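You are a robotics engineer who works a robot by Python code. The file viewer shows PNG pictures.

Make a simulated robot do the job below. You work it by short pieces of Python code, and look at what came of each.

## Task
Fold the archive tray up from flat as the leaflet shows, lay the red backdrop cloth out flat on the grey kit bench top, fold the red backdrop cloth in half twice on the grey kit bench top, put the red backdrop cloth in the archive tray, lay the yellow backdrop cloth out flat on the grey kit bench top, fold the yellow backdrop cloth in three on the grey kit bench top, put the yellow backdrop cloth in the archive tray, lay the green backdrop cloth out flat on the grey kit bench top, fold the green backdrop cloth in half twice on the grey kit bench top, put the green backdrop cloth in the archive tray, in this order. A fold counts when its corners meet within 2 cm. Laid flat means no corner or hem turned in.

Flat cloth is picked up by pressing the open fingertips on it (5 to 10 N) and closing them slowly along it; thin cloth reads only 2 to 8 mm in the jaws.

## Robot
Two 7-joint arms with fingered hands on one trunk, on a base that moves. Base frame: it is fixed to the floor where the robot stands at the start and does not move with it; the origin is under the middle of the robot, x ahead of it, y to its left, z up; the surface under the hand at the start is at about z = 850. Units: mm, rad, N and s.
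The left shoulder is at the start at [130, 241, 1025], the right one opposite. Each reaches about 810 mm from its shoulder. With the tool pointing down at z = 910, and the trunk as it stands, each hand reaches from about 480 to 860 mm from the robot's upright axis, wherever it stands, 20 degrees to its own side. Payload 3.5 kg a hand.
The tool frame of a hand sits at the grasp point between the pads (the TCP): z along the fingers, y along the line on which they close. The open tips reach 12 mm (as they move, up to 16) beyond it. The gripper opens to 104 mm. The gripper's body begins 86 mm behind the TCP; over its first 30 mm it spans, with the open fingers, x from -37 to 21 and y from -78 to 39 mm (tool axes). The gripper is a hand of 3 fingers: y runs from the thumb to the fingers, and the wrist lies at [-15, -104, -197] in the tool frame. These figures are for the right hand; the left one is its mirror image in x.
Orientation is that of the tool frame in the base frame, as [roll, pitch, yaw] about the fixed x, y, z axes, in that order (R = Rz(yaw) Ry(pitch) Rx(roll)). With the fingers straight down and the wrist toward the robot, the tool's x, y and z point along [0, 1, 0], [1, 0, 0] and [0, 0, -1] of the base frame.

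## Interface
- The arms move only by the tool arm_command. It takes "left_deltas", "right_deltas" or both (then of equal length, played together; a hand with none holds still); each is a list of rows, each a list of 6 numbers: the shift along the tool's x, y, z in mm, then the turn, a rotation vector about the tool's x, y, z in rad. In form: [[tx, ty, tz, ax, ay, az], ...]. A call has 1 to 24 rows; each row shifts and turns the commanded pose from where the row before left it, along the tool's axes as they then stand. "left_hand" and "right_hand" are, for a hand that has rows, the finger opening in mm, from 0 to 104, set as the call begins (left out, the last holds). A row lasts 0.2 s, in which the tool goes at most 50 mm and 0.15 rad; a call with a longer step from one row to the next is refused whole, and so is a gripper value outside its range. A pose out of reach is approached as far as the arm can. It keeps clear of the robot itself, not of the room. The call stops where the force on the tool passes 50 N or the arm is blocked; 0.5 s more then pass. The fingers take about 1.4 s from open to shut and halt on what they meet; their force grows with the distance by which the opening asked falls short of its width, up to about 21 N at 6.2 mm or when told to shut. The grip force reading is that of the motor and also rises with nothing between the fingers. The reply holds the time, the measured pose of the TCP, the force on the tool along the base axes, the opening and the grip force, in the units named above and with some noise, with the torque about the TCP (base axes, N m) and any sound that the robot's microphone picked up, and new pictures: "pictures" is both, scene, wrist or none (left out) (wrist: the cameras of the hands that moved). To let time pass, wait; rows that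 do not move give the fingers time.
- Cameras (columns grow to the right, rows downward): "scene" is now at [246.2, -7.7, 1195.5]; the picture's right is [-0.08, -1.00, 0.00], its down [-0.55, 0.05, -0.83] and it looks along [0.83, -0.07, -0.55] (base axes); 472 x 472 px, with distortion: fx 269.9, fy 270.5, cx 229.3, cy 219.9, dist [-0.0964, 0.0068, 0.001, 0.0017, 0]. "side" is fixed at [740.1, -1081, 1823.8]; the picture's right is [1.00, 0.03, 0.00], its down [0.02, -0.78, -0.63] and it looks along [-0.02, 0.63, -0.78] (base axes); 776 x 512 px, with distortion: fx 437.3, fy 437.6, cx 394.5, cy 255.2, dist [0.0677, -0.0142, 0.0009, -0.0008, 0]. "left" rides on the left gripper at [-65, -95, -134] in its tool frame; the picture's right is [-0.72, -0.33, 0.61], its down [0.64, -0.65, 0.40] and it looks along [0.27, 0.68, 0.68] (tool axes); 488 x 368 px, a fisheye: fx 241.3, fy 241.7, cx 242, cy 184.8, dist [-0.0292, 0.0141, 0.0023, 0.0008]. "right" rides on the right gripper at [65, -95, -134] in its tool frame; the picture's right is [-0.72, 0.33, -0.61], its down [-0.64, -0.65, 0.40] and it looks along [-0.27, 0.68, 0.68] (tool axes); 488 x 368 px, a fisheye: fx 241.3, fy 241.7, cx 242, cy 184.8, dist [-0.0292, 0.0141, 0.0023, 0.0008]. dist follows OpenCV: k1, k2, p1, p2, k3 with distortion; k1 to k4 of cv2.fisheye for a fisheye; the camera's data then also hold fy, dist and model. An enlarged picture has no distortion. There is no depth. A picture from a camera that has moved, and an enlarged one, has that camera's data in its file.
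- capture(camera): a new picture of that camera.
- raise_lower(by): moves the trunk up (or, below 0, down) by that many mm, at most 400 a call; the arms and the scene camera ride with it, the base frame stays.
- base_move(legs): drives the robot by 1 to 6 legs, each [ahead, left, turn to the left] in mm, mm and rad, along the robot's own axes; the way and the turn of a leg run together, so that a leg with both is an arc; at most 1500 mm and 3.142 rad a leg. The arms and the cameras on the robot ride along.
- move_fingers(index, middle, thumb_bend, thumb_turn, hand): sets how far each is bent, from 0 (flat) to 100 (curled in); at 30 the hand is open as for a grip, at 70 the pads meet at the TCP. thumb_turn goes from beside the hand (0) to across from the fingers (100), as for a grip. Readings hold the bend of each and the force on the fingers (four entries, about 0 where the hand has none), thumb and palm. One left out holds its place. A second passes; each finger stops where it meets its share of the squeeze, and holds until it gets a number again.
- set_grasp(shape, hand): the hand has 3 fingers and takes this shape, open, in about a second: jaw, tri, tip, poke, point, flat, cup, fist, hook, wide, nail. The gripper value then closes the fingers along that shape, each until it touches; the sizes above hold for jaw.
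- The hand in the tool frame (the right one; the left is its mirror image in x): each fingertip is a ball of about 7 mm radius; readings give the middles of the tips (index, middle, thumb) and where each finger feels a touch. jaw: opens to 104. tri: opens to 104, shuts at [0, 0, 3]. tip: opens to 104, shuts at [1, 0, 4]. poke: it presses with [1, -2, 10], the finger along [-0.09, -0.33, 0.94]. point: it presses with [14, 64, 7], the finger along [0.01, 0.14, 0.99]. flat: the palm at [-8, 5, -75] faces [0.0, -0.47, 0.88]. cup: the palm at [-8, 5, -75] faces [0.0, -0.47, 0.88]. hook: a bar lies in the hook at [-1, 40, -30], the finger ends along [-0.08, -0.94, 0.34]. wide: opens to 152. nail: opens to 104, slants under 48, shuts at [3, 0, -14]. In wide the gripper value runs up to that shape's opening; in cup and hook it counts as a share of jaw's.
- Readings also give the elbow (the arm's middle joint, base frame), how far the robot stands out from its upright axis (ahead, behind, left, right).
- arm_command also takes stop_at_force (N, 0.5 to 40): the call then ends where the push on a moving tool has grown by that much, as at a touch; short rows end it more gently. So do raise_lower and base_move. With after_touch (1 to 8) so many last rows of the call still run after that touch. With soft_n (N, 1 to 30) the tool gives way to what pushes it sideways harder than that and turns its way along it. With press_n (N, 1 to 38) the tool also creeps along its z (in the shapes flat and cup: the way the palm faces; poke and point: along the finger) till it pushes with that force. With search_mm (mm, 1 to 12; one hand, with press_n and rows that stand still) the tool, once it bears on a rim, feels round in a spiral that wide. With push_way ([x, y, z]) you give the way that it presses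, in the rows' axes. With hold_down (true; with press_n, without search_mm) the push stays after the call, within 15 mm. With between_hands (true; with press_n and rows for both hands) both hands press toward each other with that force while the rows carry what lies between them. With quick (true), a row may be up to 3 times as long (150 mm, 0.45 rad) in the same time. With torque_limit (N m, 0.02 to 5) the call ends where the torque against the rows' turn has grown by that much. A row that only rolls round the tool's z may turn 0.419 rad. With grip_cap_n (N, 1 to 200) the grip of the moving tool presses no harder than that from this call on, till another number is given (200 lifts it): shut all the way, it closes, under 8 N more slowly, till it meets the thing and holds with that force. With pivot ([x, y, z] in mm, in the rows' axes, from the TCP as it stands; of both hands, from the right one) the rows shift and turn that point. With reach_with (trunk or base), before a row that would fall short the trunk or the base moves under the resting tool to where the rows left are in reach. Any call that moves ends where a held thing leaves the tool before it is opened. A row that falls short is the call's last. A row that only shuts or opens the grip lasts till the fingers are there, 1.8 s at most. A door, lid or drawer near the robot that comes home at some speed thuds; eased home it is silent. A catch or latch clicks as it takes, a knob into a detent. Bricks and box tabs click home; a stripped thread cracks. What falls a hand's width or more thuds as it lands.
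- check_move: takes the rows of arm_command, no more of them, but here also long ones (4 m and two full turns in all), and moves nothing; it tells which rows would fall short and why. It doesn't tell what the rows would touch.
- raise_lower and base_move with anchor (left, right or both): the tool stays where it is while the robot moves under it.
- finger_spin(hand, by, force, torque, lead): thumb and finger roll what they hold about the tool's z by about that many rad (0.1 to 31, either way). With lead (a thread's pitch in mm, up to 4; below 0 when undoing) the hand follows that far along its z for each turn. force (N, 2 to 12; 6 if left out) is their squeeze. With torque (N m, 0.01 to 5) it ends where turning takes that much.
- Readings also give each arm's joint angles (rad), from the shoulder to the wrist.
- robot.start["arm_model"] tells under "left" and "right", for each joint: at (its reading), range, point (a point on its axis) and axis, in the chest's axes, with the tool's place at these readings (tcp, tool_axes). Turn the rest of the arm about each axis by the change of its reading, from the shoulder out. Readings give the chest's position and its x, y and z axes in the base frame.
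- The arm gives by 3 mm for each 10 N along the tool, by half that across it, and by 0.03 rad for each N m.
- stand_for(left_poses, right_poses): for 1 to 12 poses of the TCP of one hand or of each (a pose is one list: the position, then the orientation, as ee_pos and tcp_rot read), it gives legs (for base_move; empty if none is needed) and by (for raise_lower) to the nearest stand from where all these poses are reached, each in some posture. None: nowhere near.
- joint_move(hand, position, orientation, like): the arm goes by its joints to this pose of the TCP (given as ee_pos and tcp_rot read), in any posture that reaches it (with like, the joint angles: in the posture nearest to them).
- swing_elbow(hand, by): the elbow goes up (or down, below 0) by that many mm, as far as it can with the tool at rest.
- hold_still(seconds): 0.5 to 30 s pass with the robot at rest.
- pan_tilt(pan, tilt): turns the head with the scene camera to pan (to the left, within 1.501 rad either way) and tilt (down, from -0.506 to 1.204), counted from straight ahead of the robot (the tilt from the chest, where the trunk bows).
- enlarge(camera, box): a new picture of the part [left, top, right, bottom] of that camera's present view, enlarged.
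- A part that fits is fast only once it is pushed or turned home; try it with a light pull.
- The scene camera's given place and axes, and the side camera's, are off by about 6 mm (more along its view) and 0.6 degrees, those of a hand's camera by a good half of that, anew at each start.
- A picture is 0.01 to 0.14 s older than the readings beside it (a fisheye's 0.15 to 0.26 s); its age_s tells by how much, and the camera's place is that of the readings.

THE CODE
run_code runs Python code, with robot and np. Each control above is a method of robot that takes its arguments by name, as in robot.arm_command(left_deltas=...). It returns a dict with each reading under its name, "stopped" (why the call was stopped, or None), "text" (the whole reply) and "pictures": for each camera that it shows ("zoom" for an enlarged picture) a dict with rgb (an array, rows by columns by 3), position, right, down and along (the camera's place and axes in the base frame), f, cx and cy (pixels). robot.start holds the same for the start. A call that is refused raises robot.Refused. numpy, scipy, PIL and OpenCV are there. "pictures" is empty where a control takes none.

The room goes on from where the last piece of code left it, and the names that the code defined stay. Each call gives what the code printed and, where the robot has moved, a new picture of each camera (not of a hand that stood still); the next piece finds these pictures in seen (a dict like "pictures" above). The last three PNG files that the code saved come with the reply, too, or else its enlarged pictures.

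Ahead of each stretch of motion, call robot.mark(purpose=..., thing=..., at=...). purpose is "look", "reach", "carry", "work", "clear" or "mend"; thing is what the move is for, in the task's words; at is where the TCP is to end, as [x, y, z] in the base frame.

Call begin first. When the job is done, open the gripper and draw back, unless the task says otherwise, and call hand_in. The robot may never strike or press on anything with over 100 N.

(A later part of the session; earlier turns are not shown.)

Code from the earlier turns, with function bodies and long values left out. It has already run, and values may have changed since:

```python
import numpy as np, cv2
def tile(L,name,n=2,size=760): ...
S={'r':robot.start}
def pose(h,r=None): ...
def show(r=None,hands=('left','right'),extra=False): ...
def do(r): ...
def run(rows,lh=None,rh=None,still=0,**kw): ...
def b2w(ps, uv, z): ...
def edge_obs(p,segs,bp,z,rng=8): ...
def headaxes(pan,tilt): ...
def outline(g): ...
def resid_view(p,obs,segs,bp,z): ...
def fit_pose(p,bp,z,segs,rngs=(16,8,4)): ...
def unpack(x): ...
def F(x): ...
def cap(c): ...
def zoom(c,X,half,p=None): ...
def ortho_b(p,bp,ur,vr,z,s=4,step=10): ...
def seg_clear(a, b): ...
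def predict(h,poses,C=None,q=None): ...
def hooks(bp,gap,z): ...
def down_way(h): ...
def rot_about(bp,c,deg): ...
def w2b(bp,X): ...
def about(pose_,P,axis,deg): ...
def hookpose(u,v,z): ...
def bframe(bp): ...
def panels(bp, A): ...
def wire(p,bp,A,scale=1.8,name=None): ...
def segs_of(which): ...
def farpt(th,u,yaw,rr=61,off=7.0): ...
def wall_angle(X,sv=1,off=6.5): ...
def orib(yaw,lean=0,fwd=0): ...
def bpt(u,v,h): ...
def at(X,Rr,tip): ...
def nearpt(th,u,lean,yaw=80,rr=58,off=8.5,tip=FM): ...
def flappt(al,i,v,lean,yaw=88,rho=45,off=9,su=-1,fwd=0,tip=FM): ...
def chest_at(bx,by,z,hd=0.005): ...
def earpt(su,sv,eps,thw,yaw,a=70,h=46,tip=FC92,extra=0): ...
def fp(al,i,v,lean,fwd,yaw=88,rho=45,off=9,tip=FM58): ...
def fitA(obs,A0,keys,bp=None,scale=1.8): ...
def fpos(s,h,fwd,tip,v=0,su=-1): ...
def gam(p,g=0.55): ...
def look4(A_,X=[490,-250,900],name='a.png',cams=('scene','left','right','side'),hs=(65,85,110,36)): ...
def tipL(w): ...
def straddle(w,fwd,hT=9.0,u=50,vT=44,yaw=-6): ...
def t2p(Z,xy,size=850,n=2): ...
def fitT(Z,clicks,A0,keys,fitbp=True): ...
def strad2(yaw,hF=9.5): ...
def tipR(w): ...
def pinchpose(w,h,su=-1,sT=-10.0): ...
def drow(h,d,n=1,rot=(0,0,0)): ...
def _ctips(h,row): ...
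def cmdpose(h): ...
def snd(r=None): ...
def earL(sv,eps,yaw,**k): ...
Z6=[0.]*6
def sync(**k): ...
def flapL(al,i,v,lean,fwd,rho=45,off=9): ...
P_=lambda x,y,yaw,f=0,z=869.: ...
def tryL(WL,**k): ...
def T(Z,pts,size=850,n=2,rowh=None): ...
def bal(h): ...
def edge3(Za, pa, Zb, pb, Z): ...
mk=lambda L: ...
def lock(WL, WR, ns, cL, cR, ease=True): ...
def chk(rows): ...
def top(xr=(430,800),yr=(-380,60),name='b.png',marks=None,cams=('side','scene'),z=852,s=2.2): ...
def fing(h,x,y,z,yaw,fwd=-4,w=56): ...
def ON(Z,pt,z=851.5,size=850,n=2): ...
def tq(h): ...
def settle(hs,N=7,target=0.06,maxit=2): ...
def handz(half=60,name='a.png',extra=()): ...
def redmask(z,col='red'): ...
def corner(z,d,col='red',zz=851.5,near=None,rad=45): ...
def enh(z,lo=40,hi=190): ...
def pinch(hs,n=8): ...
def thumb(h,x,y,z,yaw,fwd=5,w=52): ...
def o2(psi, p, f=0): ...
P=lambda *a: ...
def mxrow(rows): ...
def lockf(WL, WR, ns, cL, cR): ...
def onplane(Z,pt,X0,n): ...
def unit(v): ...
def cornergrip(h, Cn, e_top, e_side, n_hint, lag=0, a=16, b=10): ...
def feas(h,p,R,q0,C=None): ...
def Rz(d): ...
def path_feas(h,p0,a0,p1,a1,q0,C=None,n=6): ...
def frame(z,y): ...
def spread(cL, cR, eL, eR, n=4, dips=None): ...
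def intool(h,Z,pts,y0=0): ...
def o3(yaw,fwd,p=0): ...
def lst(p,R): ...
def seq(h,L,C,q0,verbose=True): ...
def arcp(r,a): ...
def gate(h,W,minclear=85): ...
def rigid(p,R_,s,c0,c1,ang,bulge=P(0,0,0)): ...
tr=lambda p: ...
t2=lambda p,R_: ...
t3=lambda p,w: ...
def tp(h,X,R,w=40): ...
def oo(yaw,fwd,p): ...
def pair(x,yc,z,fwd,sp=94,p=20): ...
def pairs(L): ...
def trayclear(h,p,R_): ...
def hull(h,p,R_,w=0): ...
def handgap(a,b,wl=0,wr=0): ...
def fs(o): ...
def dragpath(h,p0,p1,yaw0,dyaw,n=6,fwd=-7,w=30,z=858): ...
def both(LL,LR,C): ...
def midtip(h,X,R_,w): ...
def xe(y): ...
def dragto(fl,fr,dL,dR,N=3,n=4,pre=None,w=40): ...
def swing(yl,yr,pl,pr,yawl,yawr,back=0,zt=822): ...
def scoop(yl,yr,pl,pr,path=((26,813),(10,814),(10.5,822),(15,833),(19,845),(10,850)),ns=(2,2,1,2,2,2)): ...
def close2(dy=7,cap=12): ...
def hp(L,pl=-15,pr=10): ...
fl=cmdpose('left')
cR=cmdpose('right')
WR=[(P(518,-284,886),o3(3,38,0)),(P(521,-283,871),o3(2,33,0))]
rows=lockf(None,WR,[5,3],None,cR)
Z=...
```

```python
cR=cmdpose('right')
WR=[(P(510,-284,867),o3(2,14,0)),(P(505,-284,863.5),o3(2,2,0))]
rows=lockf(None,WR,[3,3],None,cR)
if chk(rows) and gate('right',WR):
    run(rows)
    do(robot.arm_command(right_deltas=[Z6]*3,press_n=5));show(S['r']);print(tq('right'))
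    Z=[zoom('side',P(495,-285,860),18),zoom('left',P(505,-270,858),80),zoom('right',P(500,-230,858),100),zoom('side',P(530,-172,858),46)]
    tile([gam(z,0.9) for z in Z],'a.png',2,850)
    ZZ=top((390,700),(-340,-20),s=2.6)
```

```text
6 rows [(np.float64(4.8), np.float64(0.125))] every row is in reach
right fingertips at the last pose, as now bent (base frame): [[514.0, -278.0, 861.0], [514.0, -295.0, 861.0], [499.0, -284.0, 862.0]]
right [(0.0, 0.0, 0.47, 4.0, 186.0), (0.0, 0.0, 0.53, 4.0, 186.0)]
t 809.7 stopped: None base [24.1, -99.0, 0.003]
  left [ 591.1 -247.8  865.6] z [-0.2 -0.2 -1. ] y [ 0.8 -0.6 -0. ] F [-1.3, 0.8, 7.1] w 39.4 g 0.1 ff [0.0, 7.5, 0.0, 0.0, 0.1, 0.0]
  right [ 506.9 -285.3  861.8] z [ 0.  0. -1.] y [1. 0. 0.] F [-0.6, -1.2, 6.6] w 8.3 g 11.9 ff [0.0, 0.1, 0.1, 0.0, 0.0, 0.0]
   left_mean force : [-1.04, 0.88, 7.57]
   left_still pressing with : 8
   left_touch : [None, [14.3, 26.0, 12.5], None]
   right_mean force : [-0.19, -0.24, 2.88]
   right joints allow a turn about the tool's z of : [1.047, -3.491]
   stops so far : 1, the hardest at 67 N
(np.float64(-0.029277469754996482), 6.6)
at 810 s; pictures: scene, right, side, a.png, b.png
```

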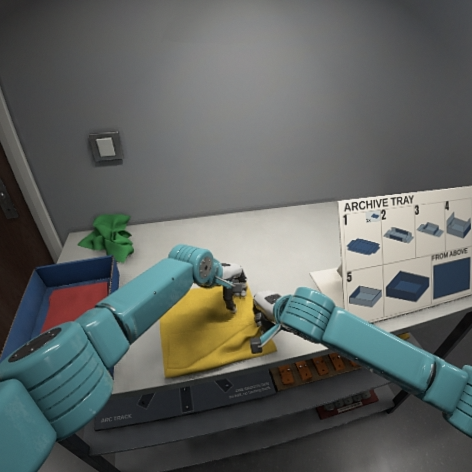

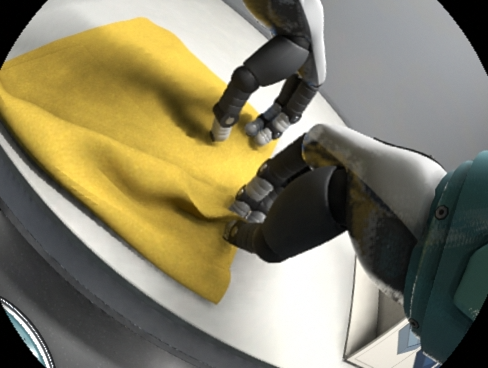

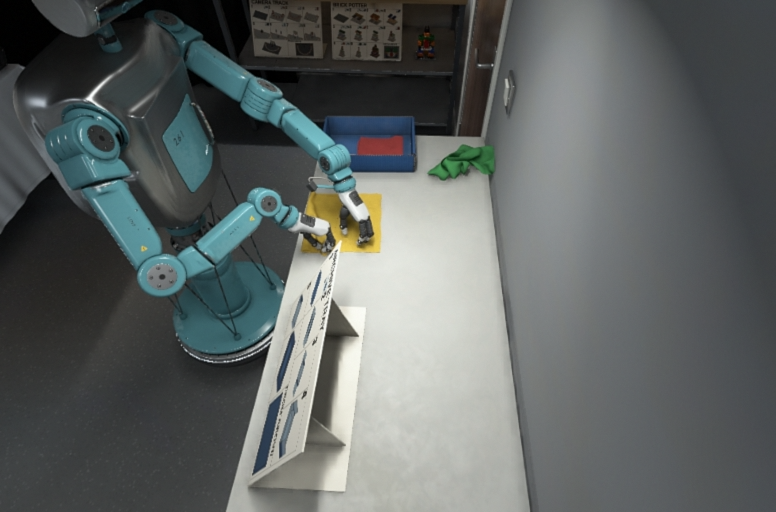

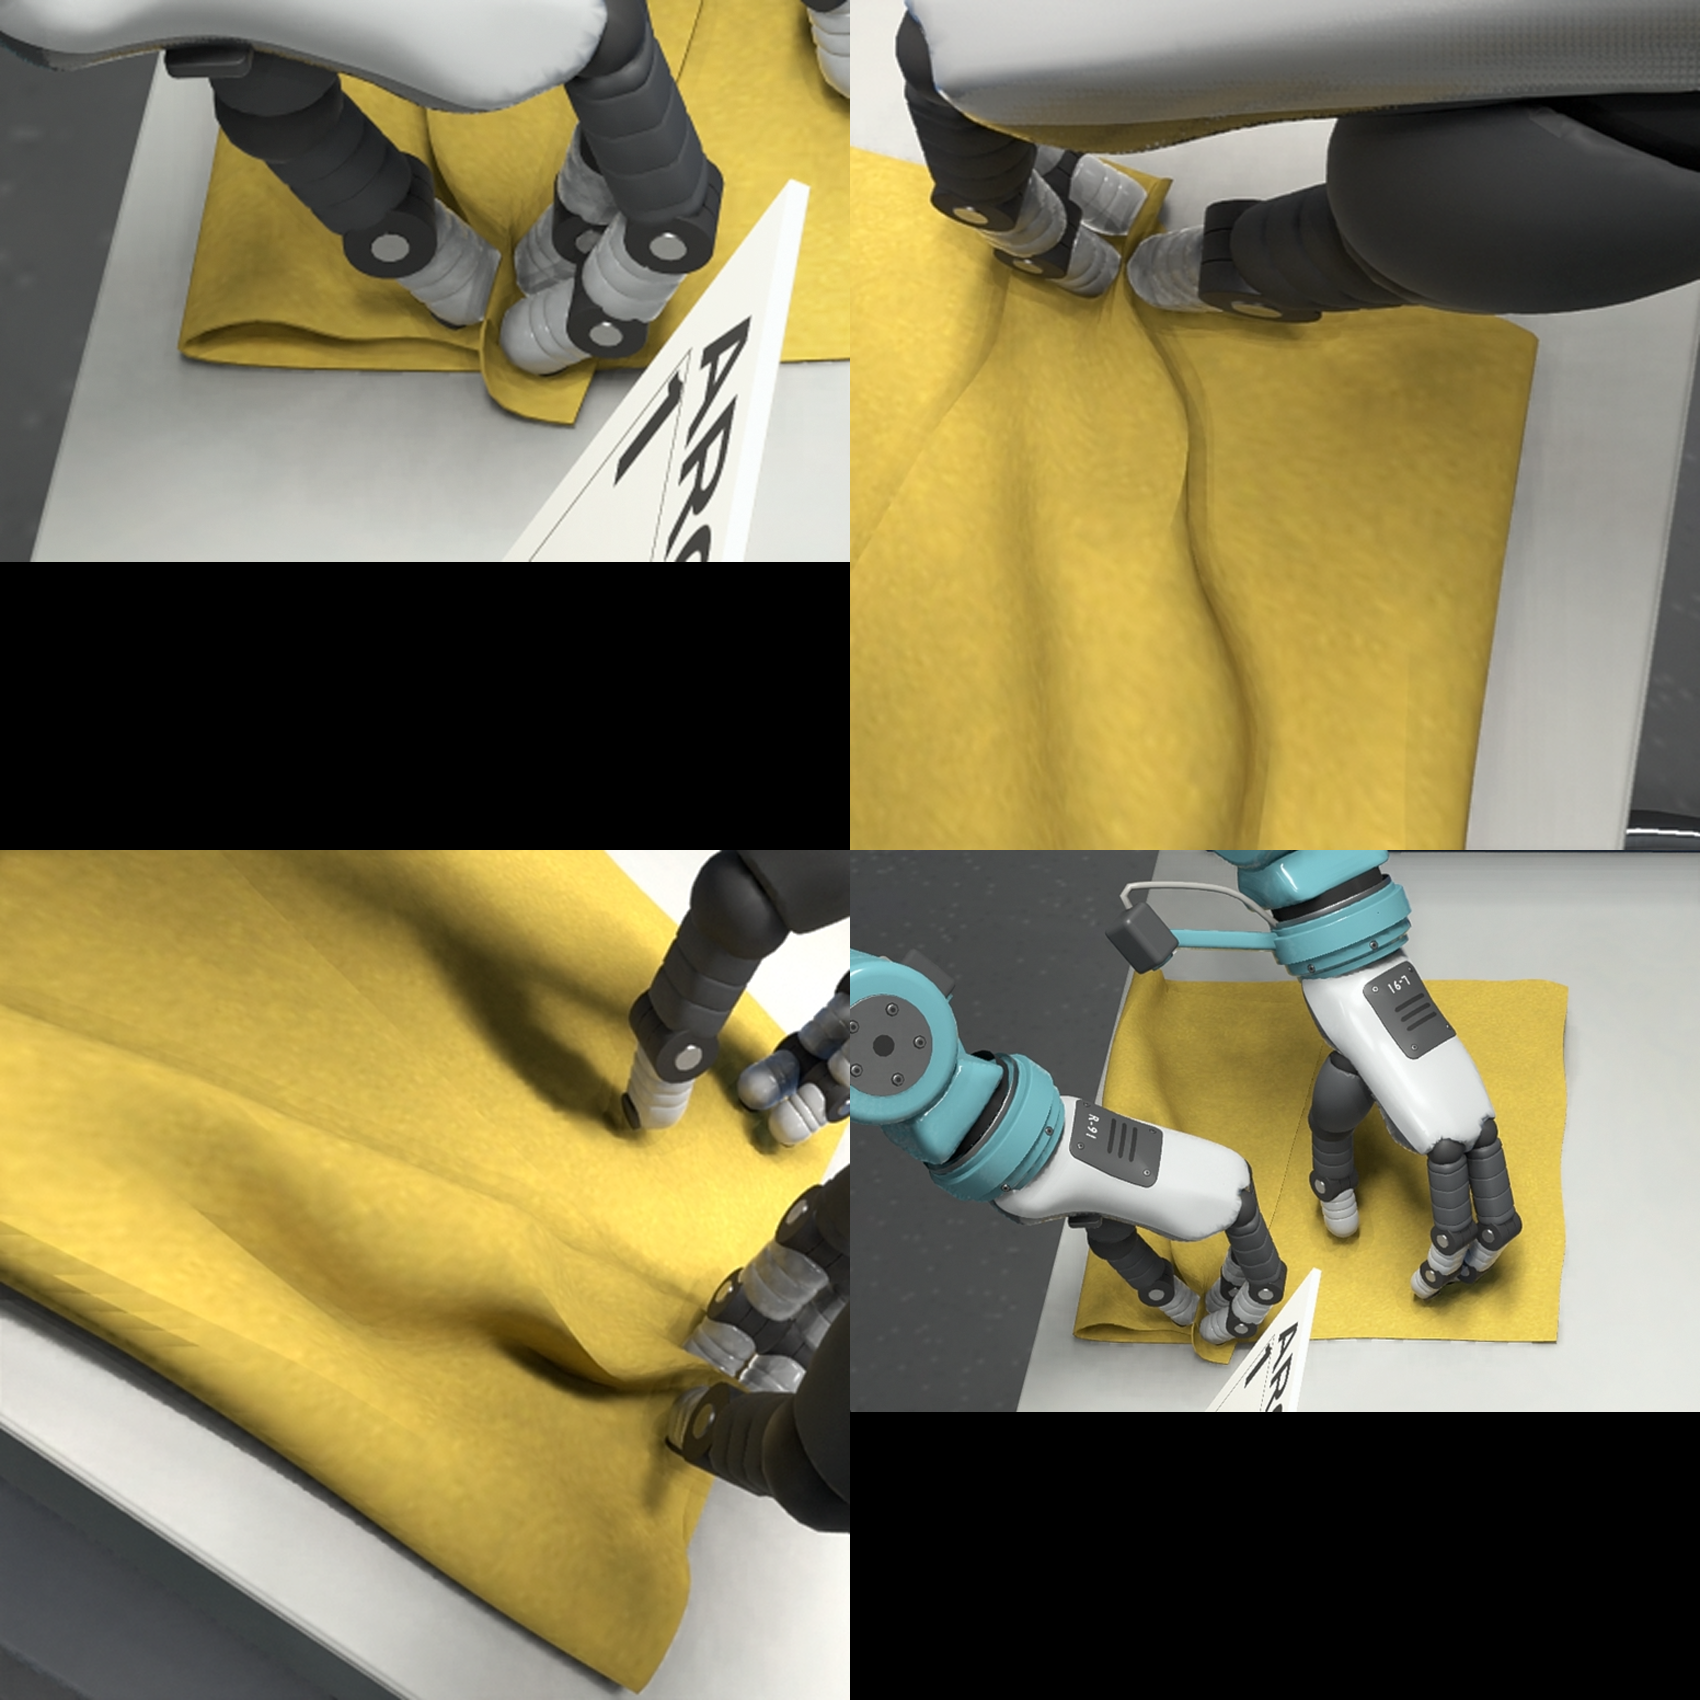

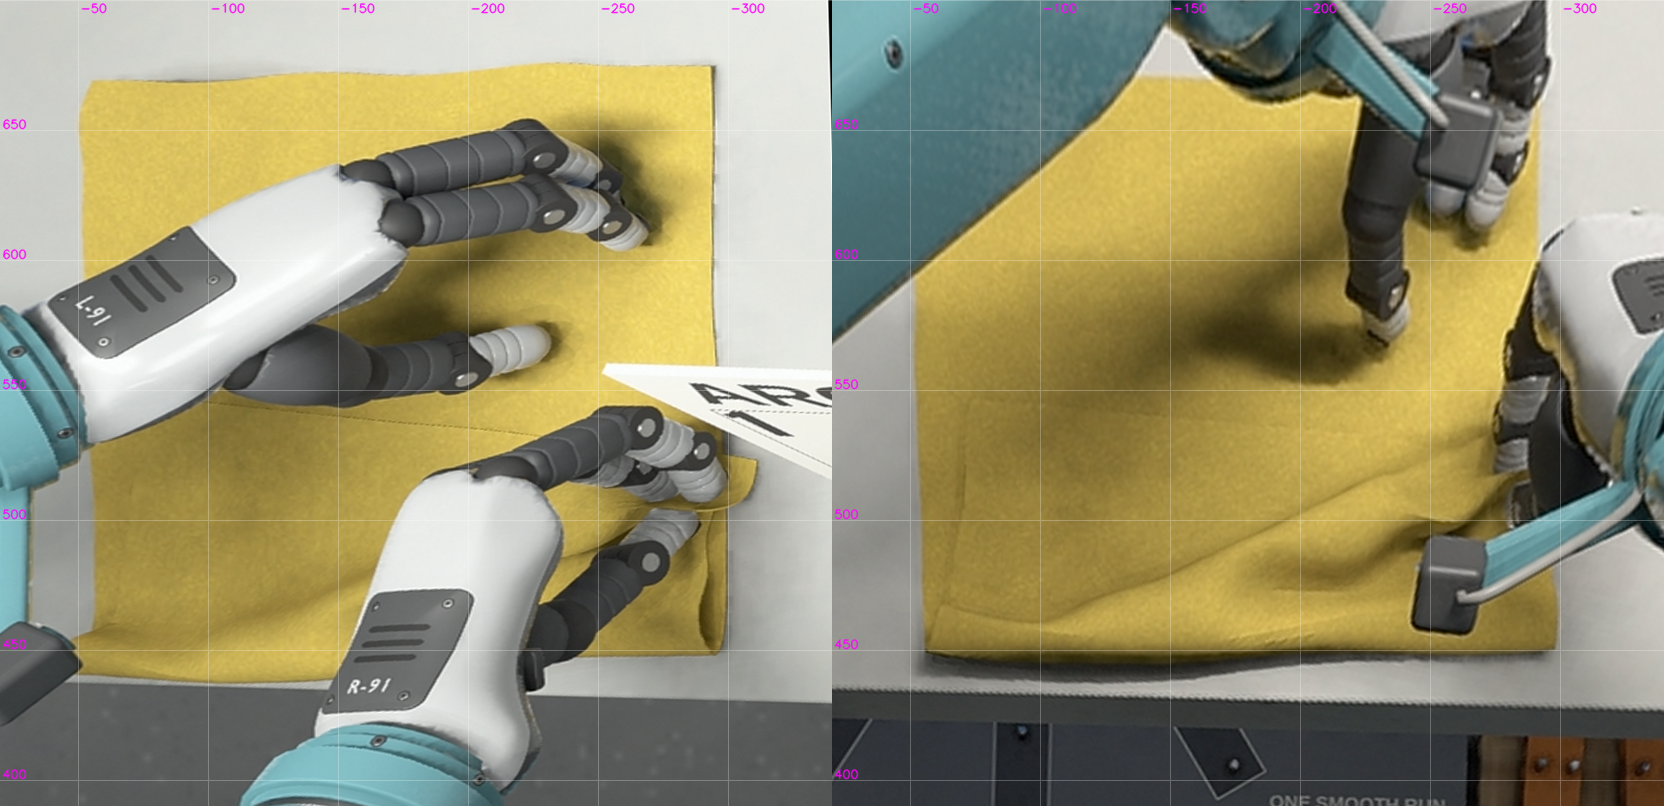

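```python
for w_,d_ in ((16,7),(30,7),(44,7)):
    do(robot.arm_command(right_deltas=[[1.2,d_,0,0,0,0],Z6],right_hand=w_,press_n=5));print(np.round(pose('right')[0],1),tq('right'),S['r']['right_fingertips'])
show(S['r'])
Z=[zoom('side',P(505,-285,860),18),zoom('left',P(515,-270,858),80),zoom('right',P(510,-230,858),100),zoom('side',P(530,-172,858),46)]
tile([gam(z,0.9) for z in Z],'a.png',2,850)
ZZ=top((390,700),(-340,-20),s=2.6)
```

```text
[ 514.3 -282.3  862.7] (np.float64(0.07062480305491035), 5.7) [[6.2, 15.1, 4.3], [-11.0, 15.5, 3.6], [-0.3, -13.7, 2.4]]
[ 519.9 -281.3  863.4] (np.float64(0.21100266165507686), 8.7) [[6.3, 22.9, 4.1], [-10.6, 22.5, 3.6], [-1.3, -22.2, 3.2]]
[ 527.  -280.3  864. ] (np.float64(0.1992986837241884), 6.0) [[5.6, 29.7, 3.6], [-10.8, 29.7, 4.5], [1.2, -34.8, 3.3]]
t 812.9 stopped: None base [24.1, -99.0, 0.003]
  left [ 591.7 -248.1  865.5] z [-0.2 -0.2 -1. ] y [ 0.8 -0.6 -0. ] F [0.6, 0.4, 7.0] w 39.7 g 0.1 ff [0.0, 7.5, 0.0, 0.0, 0.0, 0.0]
  right [ 527.  -280.3  864. ] z [ 0.  0. -1.] y [1. 0. 0.] F [2.0, -0.1, 6.0] w 47.7 g 0.1 ff [0.0, 0.0, 0.1, 0.0, 0.0, 0.0]
   left_still pressing with : 8
   left_touch : [None, [15.2, 24.9, 11.7], None]
   right joints allow a turn about the tool's z of : [0.698, -3.491]
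   stops so far : 1, the hardest at 67 N
at 813 s; pictures: scene, right, side, a.png, b.png
```

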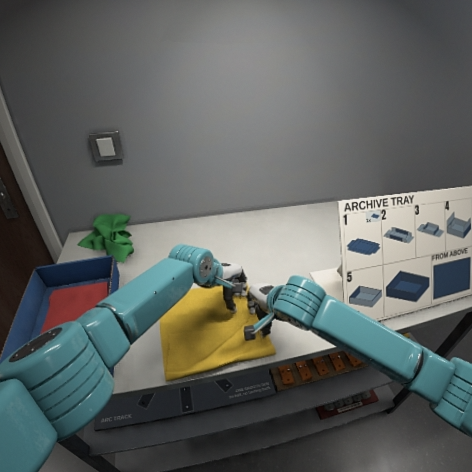

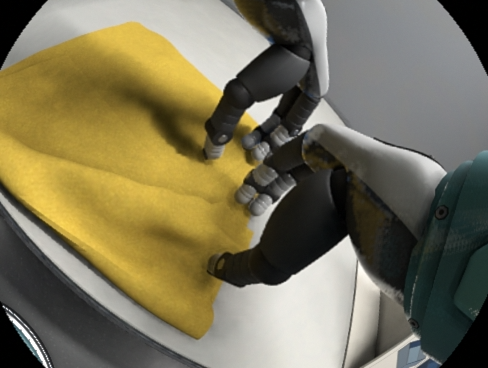

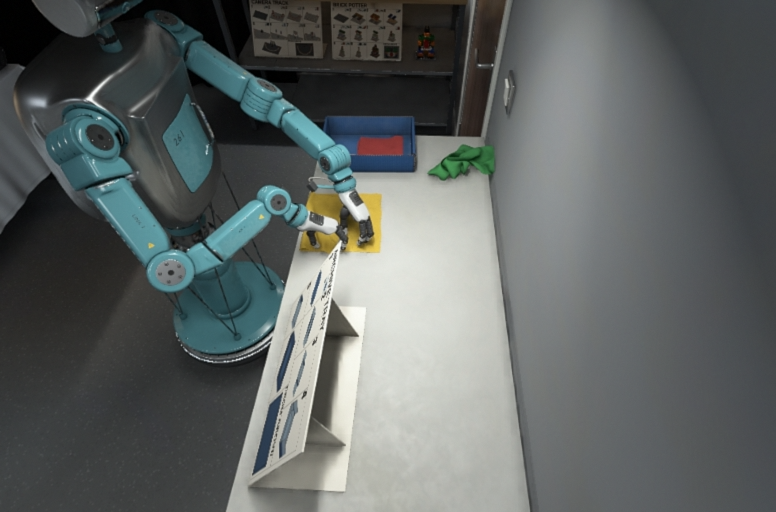

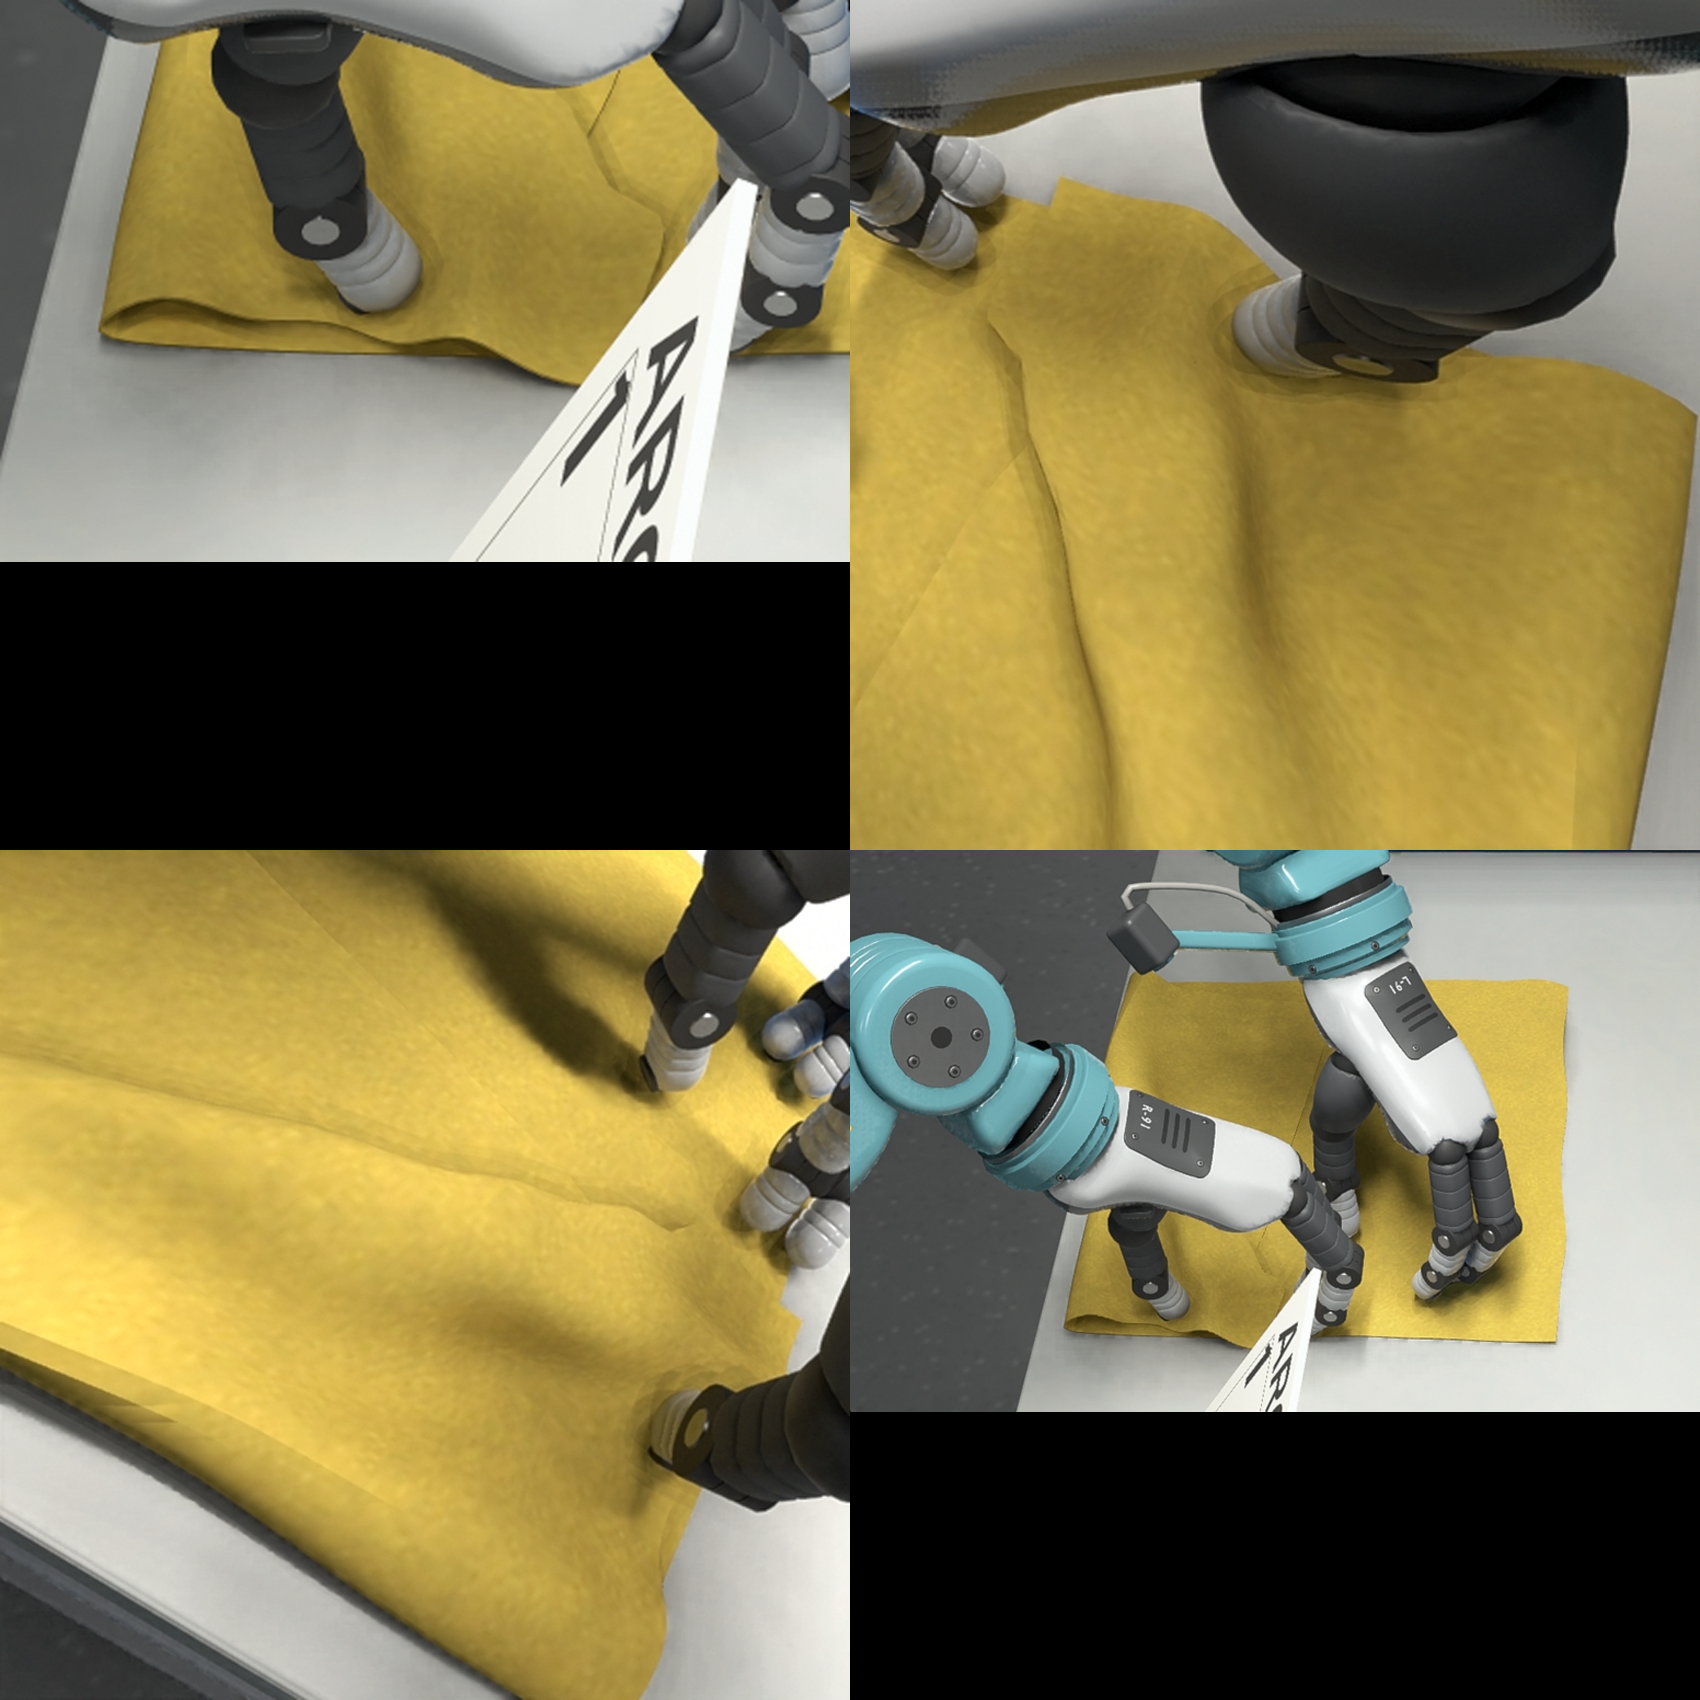

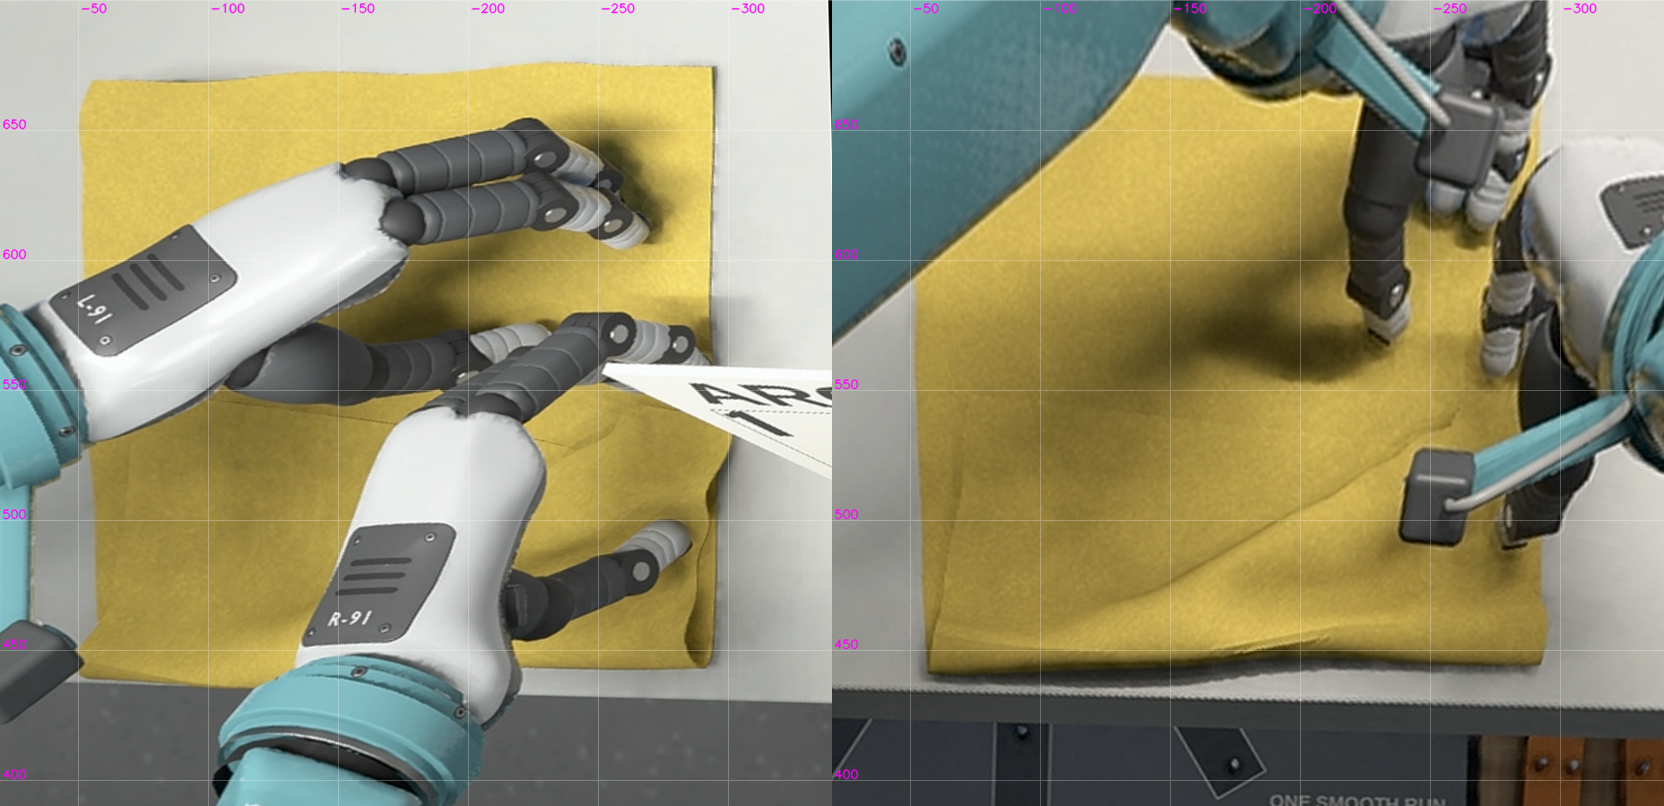

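```python
cL=cmdpose('left');cR=cmdpose('right')
fl=fing('left',494,-80,885,-20,-4,40);fr=(P(503.5,-205,866),o3(31,0,0))
WL=[(cL[0]+P(0,14,26),o3(-33,-4,-13)),(P(545,-160,905),o3(-28,-4,-7)),(P(490,-95,898),o3(-22,-4,-2)),fl]
WR=[(cR[0]+P(-1,0,17),cR[1]),(P(515,-258,888),o3(12,1,0)),(P(504,-212,880),o3(28,0,0)),fr]
print([handgap(a,b,40,40) for a,b in zip(WL,WR)])
rows=lockf(WL,WR,[2,3,3,3],cL,cR)
if gate('right',WR) and chk(rows) and min(handgap(a,b,40,40)[0] for a,b in zip(WL,WR))>20:
    robot.mark(purpose='mend',thing='yellow backdrop cloth',at=[503,-205,863])
    do(robot.arm_command(left_deltas=[[float(x) for x in r_] for r_ in rows['left'][:2]],right_deltas=[[float(x) for x in r_] for r_ in rows['right'][:2]]))
    run({h:v[2:] for h,v in rows.items()},rh=34);show(S['r'])
    Z=[zoom('side',P(505,-215,860),28),zoom('left',P(505,-200,858),80),zoom('right',P(510,-200,858),100),zoom('scene',P(530,-172,858),100)]
    tile([gam(z,0.9) for z in Z],'a.png',2,850)
    ZZ=top((390,700),(-340,-20),s=2.6)
```

```text
[(37.7, 15, 12), (31.5, 15, 15), (42.5, 15, 15), (58.8, 15, 15)]
right [(0.0, 0.0, 0.58, 4.0, 189.0), (0.0, 0.0, 0.56, 4.0, 206.0), (0.0, 0.0, 0.61, 4.0, 229.0), (0.0, 0.0, 0.65, 4.0, 225.0)]
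11 rows [(np.float64(33.7), np.float64(0.049)), (np.float64(19.8), np.float64(0.112))] every row is in reach
left fingertips at the last pose, as now bent (base frame): [[490.0, -88.0, 884.0], [496.0, -72.0, 884.0], [441.0, -64.0, 889.0]]
right fingertips at the last pose, as now bent (base frame): [[526.0, -185.0, 862.0], [535.0, -200.0, 862.0], [474.0, -222.0, 863.0]]
t 816.7 stopped: None base [24.1, -99.0, 0.003]
  left [466.9 -72.2 888.8] z [-0.1  0.  -1. ] y [ 0.9 -0.3 -0.1] F [0.0, -1.5, 1.1] w 40.3 g 0.1 ff [0.0, 0.0, 0.0, 0.0, 0.0, 0.0]
  right [ 504.9 -205.9  865.8] z [ 0. -0. -1.] y [0.9 0.5 0. ] F [0.8, 0.0, -0.7] w 34.3 g 0.0 ff [0.0, 0.1, 0.1, 0.0, 0.0, 0.0]
   left joints allow a turn about the tool's z of : [3.142, -2.269]
   right joints allow a turn about the tool's z of : [1.571, -3.142]
   stops so far : 1, the hardest at 67 N
at 817 s; pictures: scene, right, left, side, a.png, b.png
```

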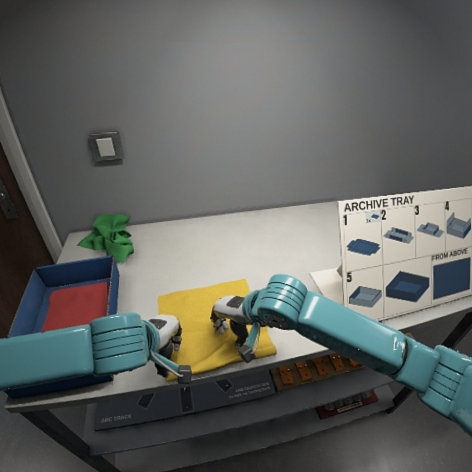

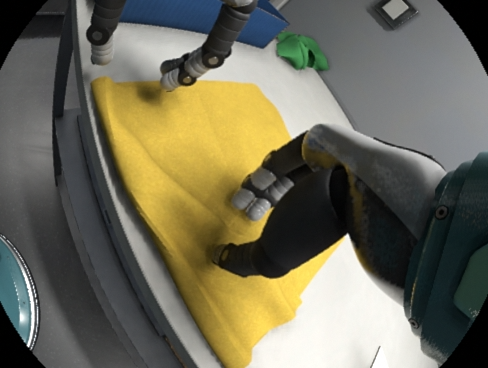

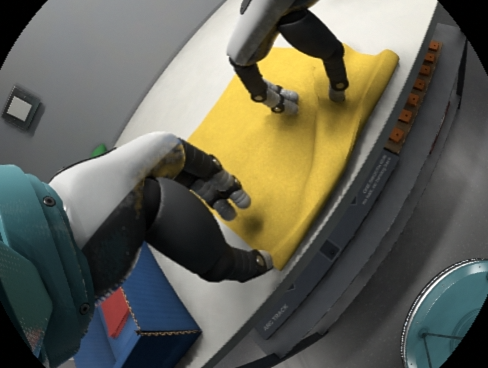

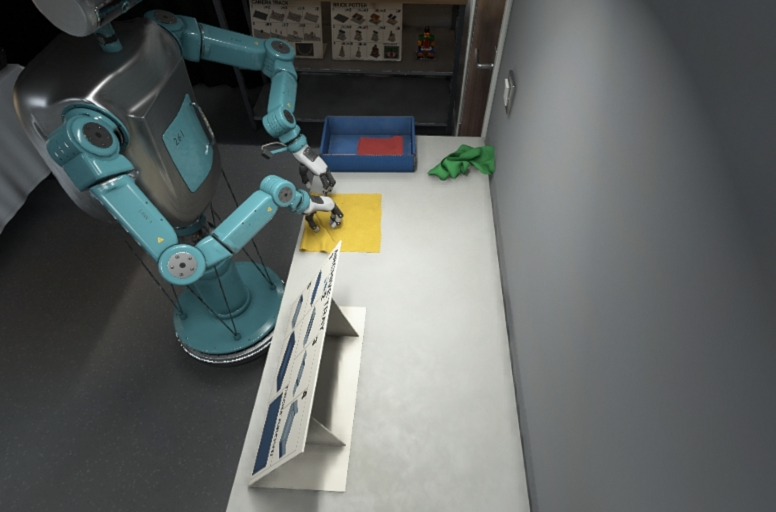

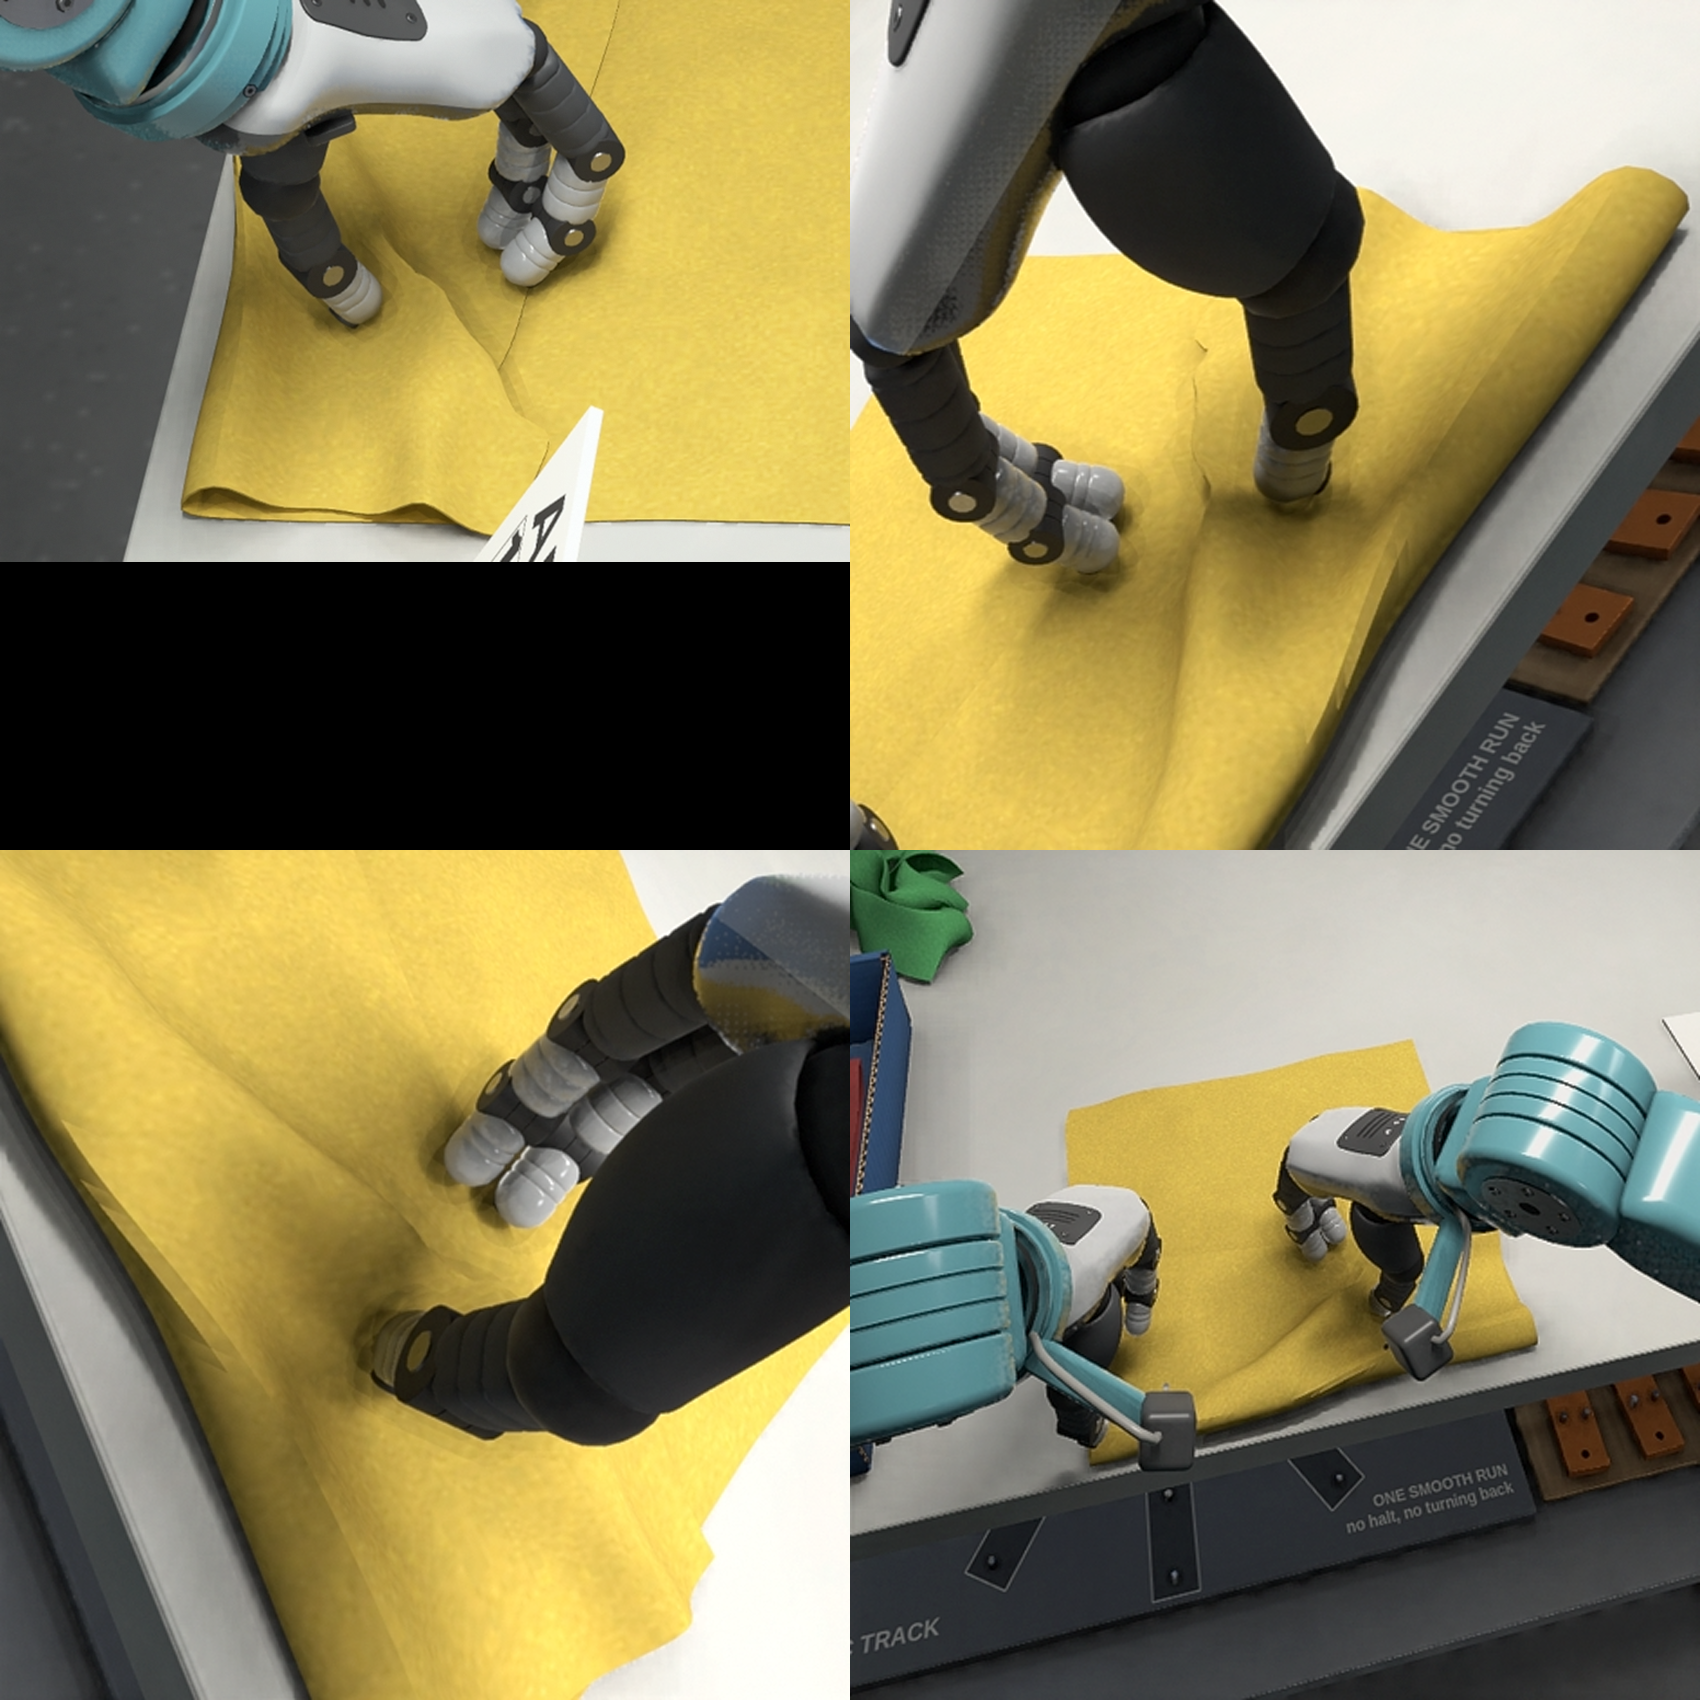

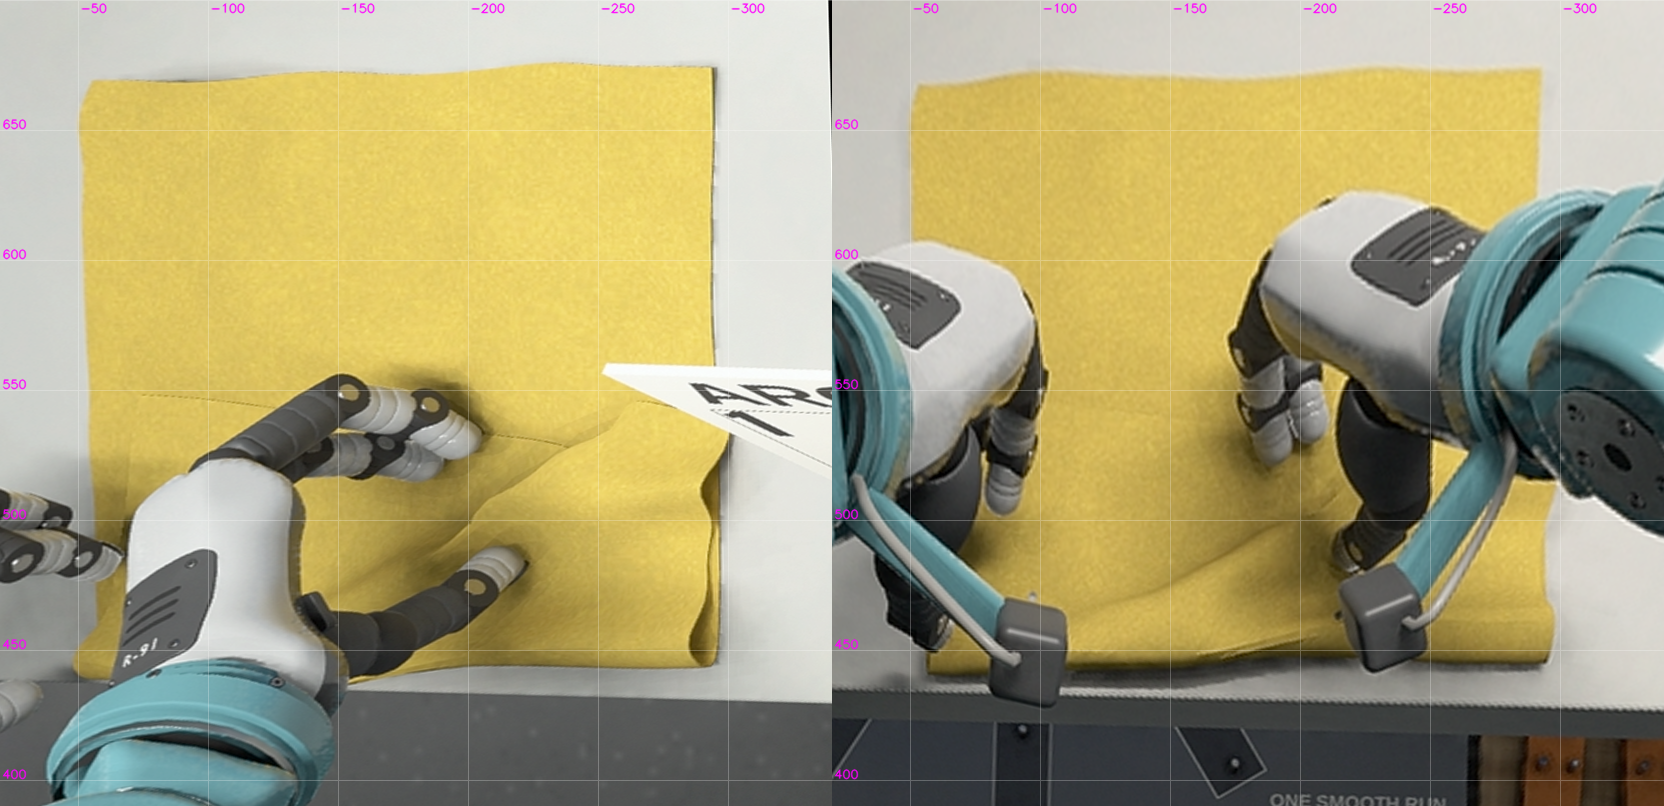

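```python
do(robot.arm_command(right_deltas=[[6,-7,1,0,0,0]]+[Z6]*4,press_n=7));print(np.round(pose('right')[0],1),tq('right'),S['r']['right_fingertips'],S['r']['right_mean force'])
Z=[zoom('side',P(505,-215,860),22),zoom('left',P(505,-200,858),60)]
tile([gam(z,0.9) for z in Z],'a.png',2,850)
```

```text
[ 496.4 -203.7  861.7] (np.float64(0.07010716693438941), 7.0) [[6.8, 24.6, 3.7], [-11.6, 23.7, 3.9], [0.0, -24.1, 3.1]] [0.65, -1.01, 6.33]
at 818 s; pictures: scene, right, side, a.png
```

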